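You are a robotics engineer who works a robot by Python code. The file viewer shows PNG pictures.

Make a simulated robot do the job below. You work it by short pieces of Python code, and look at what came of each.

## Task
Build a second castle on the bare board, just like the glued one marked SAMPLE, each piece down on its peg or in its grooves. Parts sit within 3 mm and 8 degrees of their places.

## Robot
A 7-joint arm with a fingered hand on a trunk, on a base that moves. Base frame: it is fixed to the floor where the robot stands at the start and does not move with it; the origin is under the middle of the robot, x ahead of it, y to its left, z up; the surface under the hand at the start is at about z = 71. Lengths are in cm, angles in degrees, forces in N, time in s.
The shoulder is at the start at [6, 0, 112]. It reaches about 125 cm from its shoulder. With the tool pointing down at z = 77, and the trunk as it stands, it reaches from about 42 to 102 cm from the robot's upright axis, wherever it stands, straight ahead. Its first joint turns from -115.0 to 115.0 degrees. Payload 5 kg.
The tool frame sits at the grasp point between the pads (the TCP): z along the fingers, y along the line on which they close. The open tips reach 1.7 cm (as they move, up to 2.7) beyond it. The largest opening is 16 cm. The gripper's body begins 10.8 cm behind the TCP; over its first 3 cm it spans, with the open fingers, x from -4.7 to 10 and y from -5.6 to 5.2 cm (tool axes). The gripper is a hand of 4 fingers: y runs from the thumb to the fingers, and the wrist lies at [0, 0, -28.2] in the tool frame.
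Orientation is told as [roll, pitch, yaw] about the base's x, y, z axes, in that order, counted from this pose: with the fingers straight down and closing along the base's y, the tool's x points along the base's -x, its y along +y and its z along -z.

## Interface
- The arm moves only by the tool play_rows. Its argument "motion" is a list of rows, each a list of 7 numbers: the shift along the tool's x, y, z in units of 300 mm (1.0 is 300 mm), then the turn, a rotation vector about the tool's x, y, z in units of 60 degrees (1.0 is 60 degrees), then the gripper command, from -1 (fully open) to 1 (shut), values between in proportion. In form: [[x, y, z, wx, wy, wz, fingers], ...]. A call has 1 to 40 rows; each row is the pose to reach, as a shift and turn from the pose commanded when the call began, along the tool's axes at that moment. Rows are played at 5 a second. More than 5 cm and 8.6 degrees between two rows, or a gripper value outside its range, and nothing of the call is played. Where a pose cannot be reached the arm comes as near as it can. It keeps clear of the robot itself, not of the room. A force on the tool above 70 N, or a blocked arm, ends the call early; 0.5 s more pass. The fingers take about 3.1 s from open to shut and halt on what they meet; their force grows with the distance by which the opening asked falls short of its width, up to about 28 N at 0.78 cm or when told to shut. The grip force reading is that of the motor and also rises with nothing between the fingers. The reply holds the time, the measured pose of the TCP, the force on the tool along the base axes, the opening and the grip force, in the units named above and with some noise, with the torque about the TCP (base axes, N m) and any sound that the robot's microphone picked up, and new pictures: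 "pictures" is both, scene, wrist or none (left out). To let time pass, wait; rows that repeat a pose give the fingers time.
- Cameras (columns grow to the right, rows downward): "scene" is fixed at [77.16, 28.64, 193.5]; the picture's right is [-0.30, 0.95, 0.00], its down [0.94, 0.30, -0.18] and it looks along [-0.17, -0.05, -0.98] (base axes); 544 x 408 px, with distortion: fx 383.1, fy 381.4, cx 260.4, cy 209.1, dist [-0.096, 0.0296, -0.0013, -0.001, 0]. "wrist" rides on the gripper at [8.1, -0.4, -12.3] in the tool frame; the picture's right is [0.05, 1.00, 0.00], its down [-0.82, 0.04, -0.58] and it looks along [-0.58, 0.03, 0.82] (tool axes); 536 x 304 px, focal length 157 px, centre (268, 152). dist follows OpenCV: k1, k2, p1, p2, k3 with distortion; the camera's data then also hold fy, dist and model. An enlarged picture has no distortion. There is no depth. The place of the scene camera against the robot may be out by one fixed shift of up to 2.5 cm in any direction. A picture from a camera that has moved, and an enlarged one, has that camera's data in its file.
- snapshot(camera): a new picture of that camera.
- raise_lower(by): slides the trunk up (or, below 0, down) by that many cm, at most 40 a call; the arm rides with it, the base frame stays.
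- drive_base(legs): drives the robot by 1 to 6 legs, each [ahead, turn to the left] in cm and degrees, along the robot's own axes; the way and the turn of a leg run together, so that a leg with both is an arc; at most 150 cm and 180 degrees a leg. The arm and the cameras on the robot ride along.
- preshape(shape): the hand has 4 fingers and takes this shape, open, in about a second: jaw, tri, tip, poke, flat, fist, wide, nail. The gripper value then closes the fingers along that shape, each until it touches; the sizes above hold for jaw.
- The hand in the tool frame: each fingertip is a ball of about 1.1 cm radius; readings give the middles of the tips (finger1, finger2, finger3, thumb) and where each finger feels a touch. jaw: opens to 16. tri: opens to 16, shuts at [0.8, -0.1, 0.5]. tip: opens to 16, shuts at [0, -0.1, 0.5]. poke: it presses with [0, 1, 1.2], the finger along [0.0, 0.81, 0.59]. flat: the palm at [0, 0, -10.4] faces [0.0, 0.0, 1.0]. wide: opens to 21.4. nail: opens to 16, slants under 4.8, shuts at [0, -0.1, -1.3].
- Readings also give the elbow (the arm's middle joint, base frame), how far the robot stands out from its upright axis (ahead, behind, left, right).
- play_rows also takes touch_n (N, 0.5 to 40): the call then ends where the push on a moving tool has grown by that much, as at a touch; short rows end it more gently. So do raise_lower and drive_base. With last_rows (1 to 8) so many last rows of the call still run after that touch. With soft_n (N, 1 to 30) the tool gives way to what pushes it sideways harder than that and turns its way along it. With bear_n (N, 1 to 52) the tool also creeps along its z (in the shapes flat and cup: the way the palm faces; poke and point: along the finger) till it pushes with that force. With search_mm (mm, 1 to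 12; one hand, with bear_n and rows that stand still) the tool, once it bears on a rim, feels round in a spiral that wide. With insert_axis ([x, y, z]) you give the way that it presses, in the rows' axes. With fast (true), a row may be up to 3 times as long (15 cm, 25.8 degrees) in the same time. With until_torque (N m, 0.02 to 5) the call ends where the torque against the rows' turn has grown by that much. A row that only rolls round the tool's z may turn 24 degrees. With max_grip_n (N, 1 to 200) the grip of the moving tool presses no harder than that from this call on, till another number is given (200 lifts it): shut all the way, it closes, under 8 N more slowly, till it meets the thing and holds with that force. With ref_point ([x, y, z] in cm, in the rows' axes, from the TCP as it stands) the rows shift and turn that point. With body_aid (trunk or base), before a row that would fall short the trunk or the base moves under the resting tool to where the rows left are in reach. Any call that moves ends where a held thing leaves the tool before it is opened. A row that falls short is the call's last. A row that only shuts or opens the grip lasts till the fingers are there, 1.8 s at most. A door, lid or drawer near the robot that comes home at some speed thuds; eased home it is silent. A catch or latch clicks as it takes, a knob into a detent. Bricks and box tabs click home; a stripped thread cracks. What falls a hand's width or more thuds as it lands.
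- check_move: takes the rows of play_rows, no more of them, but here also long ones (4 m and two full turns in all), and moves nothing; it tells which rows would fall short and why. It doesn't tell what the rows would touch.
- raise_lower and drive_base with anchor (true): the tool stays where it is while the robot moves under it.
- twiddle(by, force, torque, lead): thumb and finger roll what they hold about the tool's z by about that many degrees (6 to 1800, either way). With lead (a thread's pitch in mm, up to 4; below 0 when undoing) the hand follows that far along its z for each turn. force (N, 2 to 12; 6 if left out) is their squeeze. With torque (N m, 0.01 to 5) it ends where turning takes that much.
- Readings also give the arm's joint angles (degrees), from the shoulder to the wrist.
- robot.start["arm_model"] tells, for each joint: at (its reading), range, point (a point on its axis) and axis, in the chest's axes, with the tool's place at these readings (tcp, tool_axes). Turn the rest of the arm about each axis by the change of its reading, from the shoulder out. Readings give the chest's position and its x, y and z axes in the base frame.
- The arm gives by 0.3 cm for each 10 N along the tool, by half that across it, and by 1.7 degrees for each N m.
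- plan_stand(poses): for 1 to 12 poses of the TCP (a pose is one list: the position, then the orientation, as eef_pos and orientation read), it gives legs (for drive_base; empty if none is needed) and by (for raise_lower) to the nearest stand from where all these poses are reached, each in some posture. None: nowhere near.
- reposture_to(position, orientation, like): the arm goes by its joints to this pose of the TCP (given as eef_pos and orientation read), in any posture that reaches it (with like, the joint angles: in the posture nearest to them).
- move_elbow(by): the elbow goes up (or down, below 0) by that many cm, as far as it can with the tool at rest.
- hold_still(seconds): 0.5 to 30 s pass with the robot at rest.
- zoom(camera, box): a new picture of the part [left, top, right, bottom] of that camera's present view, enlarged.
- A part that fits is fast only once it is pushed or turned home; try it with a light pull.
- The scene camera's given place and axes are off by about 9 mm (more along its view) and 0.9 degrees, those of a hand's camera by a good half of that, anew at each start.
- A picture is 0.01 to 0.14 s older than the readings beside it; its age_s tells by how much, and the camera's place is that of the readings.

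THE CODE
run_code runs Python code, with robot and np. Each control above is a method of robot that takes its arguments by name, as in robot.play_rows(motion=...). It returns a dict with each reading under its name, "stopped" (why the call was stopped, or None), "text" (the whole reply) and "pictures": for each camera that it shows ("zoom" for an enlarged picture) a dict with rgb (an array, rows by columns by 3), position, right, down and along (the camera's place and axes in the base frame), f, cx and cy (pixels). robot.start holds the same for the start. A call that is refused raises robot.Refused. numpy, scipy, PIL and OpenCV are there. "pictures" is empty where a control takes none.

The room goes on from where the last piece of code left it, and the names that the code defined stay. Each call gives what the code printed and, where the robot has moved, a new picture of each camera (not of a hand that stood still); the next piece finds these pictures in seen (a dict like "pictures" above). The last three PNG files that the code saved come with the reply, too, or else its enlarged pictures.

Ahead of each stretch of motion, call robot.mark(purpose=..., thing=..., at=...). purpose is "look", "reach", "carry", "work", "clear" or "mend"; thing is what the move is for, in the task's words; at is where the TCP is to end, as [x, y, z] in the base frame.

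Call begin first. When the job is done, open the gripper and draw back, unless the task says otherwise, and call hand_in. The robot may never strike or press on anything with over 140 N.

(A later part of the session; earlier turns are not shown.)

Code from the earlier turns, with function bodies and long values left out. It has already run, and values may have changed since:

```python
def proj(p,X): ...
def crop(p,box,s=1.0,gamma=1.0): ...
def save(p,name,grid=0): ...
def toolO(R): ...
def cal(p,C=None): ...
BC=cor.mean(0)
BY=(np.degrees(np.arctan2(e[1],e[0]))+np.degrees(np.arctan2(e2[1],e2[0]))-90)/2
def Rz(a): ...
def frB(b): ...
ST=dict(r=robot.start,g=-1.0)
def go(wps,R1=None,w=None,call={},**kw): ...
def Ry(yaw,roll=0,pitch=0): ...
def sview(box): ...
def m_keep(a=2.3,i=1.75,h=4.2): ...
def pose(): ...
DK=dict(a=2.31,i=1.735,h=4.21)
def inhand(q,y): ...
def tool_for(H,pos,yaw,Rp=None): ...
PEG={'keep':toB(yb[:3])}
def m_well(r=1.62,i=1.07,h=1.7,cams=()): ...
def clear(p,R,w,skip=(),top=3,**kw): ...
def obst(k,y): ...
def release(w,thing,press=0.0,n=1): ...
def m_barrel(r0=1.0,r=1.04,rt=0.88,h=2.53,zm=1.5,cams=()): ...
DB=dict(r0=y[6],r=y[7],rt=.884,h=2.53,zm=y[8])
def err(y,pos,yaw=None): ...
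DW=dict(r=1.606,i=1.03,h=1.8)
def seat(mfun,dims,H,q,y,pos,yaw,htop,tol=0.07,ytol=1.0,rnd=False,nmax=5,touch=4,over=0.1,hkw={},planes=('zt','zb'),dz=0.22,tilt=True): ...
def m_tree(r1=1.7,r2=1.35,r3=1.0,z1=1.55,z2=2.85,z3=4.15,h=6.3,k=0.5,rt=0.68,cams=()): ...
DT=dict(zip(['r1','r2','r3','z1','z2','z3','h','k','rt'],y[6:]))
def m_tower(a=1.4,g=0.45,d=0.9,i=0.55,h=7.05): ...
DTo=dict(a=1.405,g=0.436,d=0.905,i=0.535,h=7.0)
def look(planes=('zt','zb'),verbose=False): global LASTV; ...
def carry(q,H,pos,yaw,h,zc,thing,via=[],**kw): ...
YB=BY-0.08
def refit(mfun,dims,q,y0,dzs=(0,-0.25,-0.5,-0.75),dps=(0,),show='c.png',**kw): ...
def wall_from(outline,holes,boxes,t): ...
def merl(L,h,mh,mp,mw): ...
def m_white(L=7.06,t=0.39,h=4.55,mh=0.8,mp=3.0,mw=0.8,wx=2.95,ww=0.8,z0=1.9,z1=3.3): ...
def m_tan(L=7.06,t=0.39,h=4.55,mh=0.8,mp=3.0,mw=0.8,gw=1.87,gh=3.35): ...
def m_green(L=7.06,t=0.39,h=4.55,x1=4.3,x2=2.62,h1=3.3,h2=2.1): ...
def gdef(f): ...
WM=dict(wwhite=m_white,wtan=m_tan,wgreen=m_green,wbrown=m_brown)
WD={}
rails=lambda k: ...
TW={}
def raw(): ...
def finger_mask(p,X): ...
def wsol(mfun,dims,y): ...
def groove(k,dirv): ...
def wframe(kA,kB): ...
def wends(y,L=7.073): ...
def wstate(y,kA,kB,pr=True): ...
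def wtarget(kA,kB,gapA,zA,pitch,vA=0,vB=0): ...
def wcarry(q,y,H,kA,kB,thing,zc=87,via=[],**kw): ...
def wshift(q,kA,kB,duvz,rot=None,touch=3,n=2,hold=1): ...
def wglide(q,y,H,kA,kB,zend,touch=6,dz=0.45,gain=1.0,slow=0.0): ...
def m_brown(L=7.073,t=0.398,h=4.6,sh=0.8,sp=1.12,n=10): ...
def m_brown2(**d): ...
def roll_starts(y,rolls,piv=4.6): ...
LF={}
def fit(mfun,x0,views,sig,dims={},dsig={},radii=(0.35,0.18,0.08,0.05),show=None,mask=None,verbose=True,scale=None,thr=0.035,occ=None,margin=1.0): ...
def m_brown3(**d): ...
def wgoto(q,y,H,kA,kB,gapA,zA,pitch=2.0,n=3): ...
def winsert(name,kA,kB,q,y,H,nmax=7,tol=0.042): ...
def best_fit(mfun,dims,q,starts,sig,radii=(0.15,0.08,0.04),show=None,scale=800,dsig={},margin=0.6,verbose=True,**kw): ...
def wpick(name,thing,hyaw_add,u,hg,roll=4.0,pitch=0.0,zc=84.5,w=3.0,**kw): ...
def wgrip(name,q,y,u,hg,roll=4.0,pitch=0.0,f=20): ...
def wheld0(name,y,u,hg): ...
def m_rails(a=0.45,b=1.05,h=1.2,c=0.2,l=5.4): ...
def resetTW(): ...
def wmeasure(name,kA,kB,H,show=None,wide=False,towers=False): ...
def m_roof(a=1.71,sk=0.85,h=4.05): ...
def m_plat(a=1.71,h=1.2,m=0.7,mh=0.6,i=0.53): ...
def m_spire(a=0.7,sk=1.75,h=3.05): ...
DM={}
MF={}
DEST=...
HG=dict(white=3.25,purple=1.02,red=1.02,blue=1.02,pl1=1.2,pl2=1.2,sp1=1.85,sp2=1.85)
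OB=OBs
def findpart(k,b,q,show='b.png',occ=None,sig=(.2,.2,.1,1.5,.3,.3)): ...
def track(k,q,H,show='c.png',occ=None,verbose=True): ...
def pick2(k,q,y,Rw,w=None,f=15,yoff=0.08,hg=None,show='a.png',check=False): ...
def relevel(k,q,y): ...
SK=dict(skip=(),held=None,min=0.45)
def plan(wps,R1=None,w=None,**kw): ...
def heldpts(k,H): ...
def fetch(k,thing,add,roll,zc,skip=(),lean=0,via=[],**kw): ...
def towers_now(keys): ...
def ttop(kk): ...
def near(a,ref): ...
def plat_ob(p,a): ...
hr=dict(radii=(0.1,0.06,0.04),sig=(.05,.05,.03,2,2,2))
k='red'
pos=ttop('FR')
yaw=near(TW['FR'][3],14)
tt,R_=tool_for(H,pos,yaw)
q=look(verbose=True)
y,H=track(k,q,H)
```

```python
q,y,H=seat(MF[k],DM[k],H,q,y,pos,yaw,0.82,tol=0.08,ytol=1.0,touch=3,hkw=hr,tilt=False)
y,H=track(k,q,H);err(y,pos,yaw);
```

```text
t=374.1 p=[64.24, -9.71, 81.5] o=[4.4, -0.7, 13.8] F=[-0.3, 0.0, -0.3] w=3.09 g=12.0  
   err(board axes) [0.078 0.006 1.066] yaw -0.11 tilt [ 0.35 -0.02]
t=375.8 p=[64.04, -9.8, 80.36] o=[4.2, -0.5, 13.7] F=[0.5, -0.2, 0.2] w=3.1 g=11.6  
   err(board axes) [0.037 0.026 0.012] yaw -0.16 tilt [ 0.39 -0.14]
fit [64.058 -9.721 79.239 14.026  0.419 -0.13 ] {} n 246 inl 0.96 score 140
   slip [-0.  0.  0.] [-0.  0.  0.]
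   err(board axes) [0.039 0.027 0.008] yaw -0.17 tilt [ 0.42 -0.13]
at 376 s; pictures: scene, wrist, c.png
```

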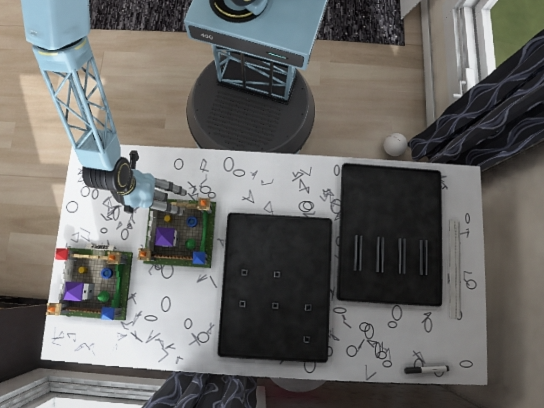

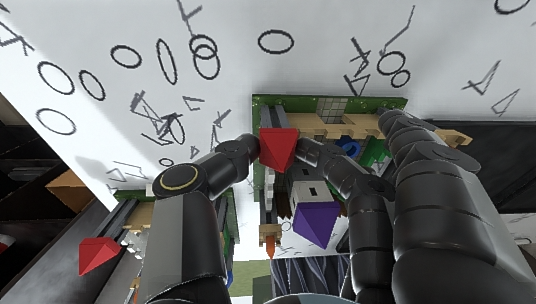

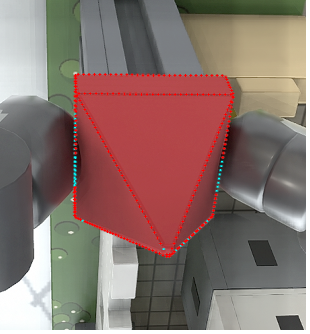

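```python
OB['p_red']=obst('red',np.r_[pos,yaw])
release(4.9,'red roof')
SK.update(skip=('twFR',),held=None,min=0.3);p0=pose()[0]
robot.mark(purpose='clear',thing='castle',at=[50,-5,96])
go([(p0[0],p0[1],90),(50,-5,96)],Ry(14),w=16,rad=4,gspan=(0.3,1.0),rot=(0.3,1),step=3.0,hold=1)
qF=look(verbose=True)
SF=cal(sview([35,185,235,335]))
save(crop(SF,[0,0,SF['rgb'].shape[1],SF['rgb'].shape[0]],1.15,0.8),'a.png')
u=proj(qF,BC+[0,0,5]);save(crop(qF,[u[0]-420,u[1]-380,u[0]+420,u[1]+330],1.3,0.75),'b.png')
```

```text
t=377.5 p=[64.06, -9.79, 80.33] o=[4.3, -0.7, 13.8] F=[0.06, 0.11, 0.53] w=4.9 g=0.0  
   path clearance (0.6, 'p_red', 0) of 13
t=380.6 p=[50.33, -4.87, 95.87] o=[0.1, 0.0, 14.2] F=[-1.0, 0.0, -0.2] w=10.27 g=0.1  
locate [-0.05  -0.036 -0.035 -0.047 -0.045  0.068] sd [0.012 0.008 0.006 0.012 0.025 0.008] n [61, 23] med 0.011
at 381 s; pictures: scene, wrist, a.png, b.png
```

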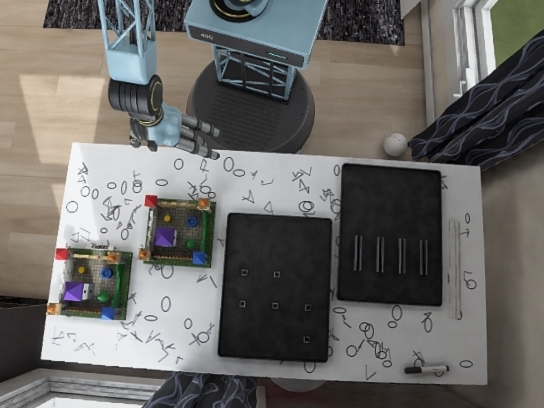

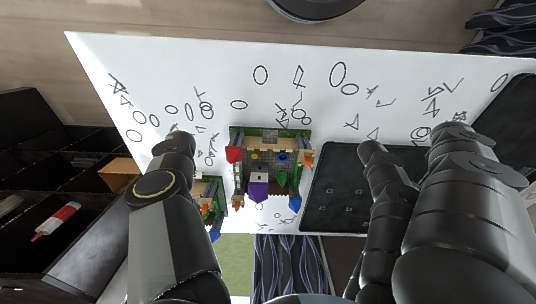

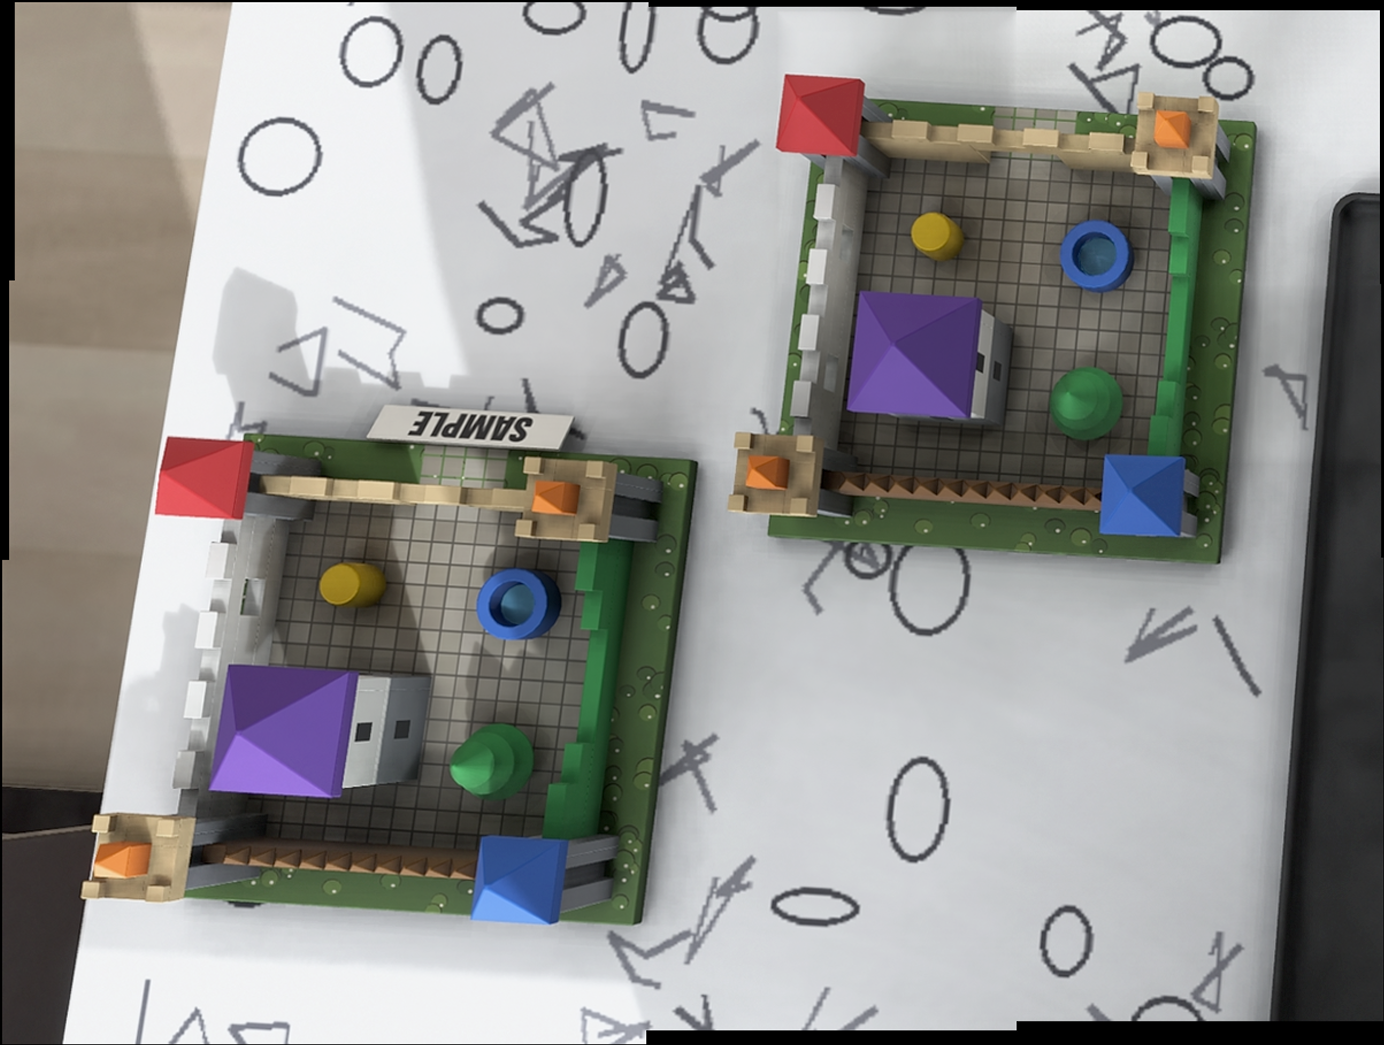

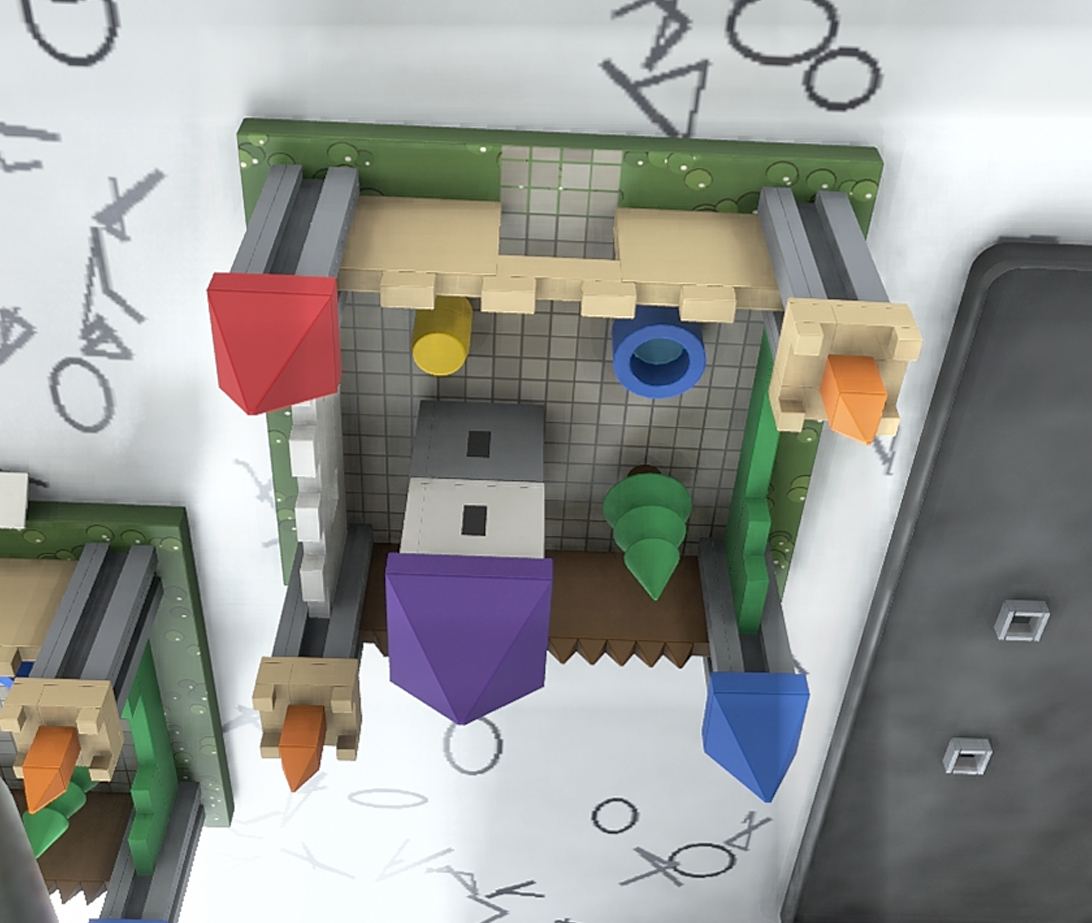

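```python
kp=PEG['keep']*[1,1,0];c0=np.array([-0.01,-0.036,0])
ALL={'keep':(m_keep,DK,kp,YB),'white':(m_keep,DM['white'],kp+[0,0,4.21],YB),'purple':(m_roof,DM['purple'],kp+[0,0,7.96],YB),
'barrel':(m_barrel,DB,PEG['barrel'],0),'well':(m_well,DW,PEG['well'],0),'tree':(m_tree,DT,PEG['tree'],0),
'gate':(m_tan,WD['wtan'],(PEG['FR']+PEG['FL'])/2,YB+90),'palisade':(WM['wbrown'],WD['wbrown'],(PEG['BR']+PEG['BL'])/2,YB+90),'whitewall':(m_white,WD['wwhite'],(PEG['FR']+PEG['BR'])/2,YB),'hedge':(m_green,WD['wgreen'],(PEG['FL']+PEG['BL'])/2,YB)}
for kk in('FR','FL','BL','BR'): ALL['tower'+kk]=(m_tower,DTo,PEG[kk],YB)
for kk in('red','blue','pl1','pl2','sp1','sp2'): ALL[kk]=(MF[kk],DM[kk],DEST[kk],YB)
Y0={n:np.r_[frB(p),a,0,0] for n,(mf,dm,p,a) in ALL.items()}
SOL={n:wsol(mf,dm,Y0[n]) for n,(mf,dm,p,a) in ALL.items()}
for n,(mf,dm,p,a) in ALL.items():
    occ=sum([s for m_,s in SOL.items() if m_!=n],[]);rnd=n in('barrel','well','tree')
    yy=fit(mf,Y0[n],[SF,qF],[.3,.3,.3,.01 if rnd else 4,2,2],dims=dm,radii=(0.2,0.1,0.05),occ=occ,verbose=False)
    print('%-10s'%n,'off mm',(10*(yy[:3]-Y0[n][:3])@Rz(BY)).round(1),'yaw %.1f'%(yy[3]-a),'tilt',yy[4:6].round(1),'n',LF['n'],'inl %.2f'%LF['inl'])
print(robot.check_move(motion=[[0,0,0,0,0,0,-1]])['text'])
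save(np.zeros((8,8,3),np.uint8),'a.png')
```

```text
keep       off mm [-0.1 -0.3 -1.1] yaw -0.3 tilt [-0.6  1.7] n 305 inl 0.62
white      off mm [1.4 0.6 0.5] yaw 0.0 tilt [-0.2 -1.4] n 201 inl 0.80
purple     off mm [1.3 0.3 0.3] yaw 0.3 tilt [0.2 0.5] n 777 inl 0.62
barrel     off mm [-0.4  0.1 -0. ] yaw 0.0 tilt [-0.2  0.3] n 83 inl 0.84
well       off mm [ 0.1 -0.3 -0.1] yaw -0.0 tilt [-0.1  0.8] n 246 inl 0.89
tree       off mm [-0.2  0.2  0. ] yaw 0.0 tilt [-0.1  0.2] n 227 inl 0.78
gate       off mm [-0.4 -0.1  0.6] yaw -0.2 tilt [-0.1  0. ] n 972 inl 0.75
palisade   off mm [-0.  -0.2  0.8] yaw -0.2 tilt [-0.1 -0.1] n 496 inl 0.67
whitewall  off mm [-0.2 -0.4  0.4] yaw -0.2 tilt [-0.2  0.1] n 893 inl 0.81
hedge      off mm [-0.2 -0.8  0.5] yaw -0.2 tilt [-0.1  0.3] n 669 inl 0.83
towerFR    off mm [-0.4 -0.   0.4] yaw -0.2 tilt [ 0. -0.] n 477 inl 0.79
towerFL    off mm [-0.1 -0.1  0.3] yaw -1.5 tilt [-0.4  0.8] n 476 inl 0.79
towerBL    off mm [ 0.1 -0.3 -0.1] yaw 2.0 tilt [-0.3  0.1] n 310 inl 0.80
towerBR    off mm [ 0.  -0.2  0.1] yaw 0.2 tilt [ 0.  -0.2] n 360 inl 0.69
red        off mm [-0.4  0.2  0.5] yaw 0.0 tilt [ 0.6 -0.5] n 545 inl 0.67
blue       off mm [-0.3 -0.7 -0.1] yaw 1.9 tilt [-0.3  0.9] n 561 inl 0.60
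pl1        off mm [-0.1  0.1  0.5] yaw -0.5 tilt [0.2 0.1] n 430 inl 0.81
pl2        off mm [0.4 0.1 0.2] yaw 0.5 tilt [-0.2  0.6] n 444 inl 0.71
sp1        off mm [-0.5  0.5  0.8] yaw 0.6 tilt [0.4 0.3] n 246 inl 0.77
sp2        off mm [0.4 0.2 0.6] yaw 1.1 tilt [ 0.2 -0.5] n 276 inl 0.71
every row is in reach
fingertips at the last pose, as now bent (base frame): [[44.2, 6.4, 97.4], [48.0, 3.6, 95.2], [50.0, 7.9, 97.4], [52.4, -13.7, 95.4]]
at 381 s; pictures: scene, wrist, a.png
```

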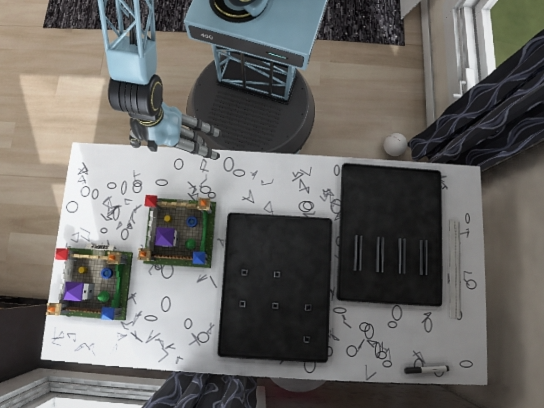

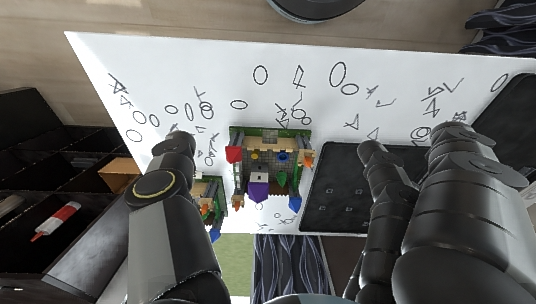

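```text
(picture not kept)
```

Request:
hand_in()

```text
Handed in.
```

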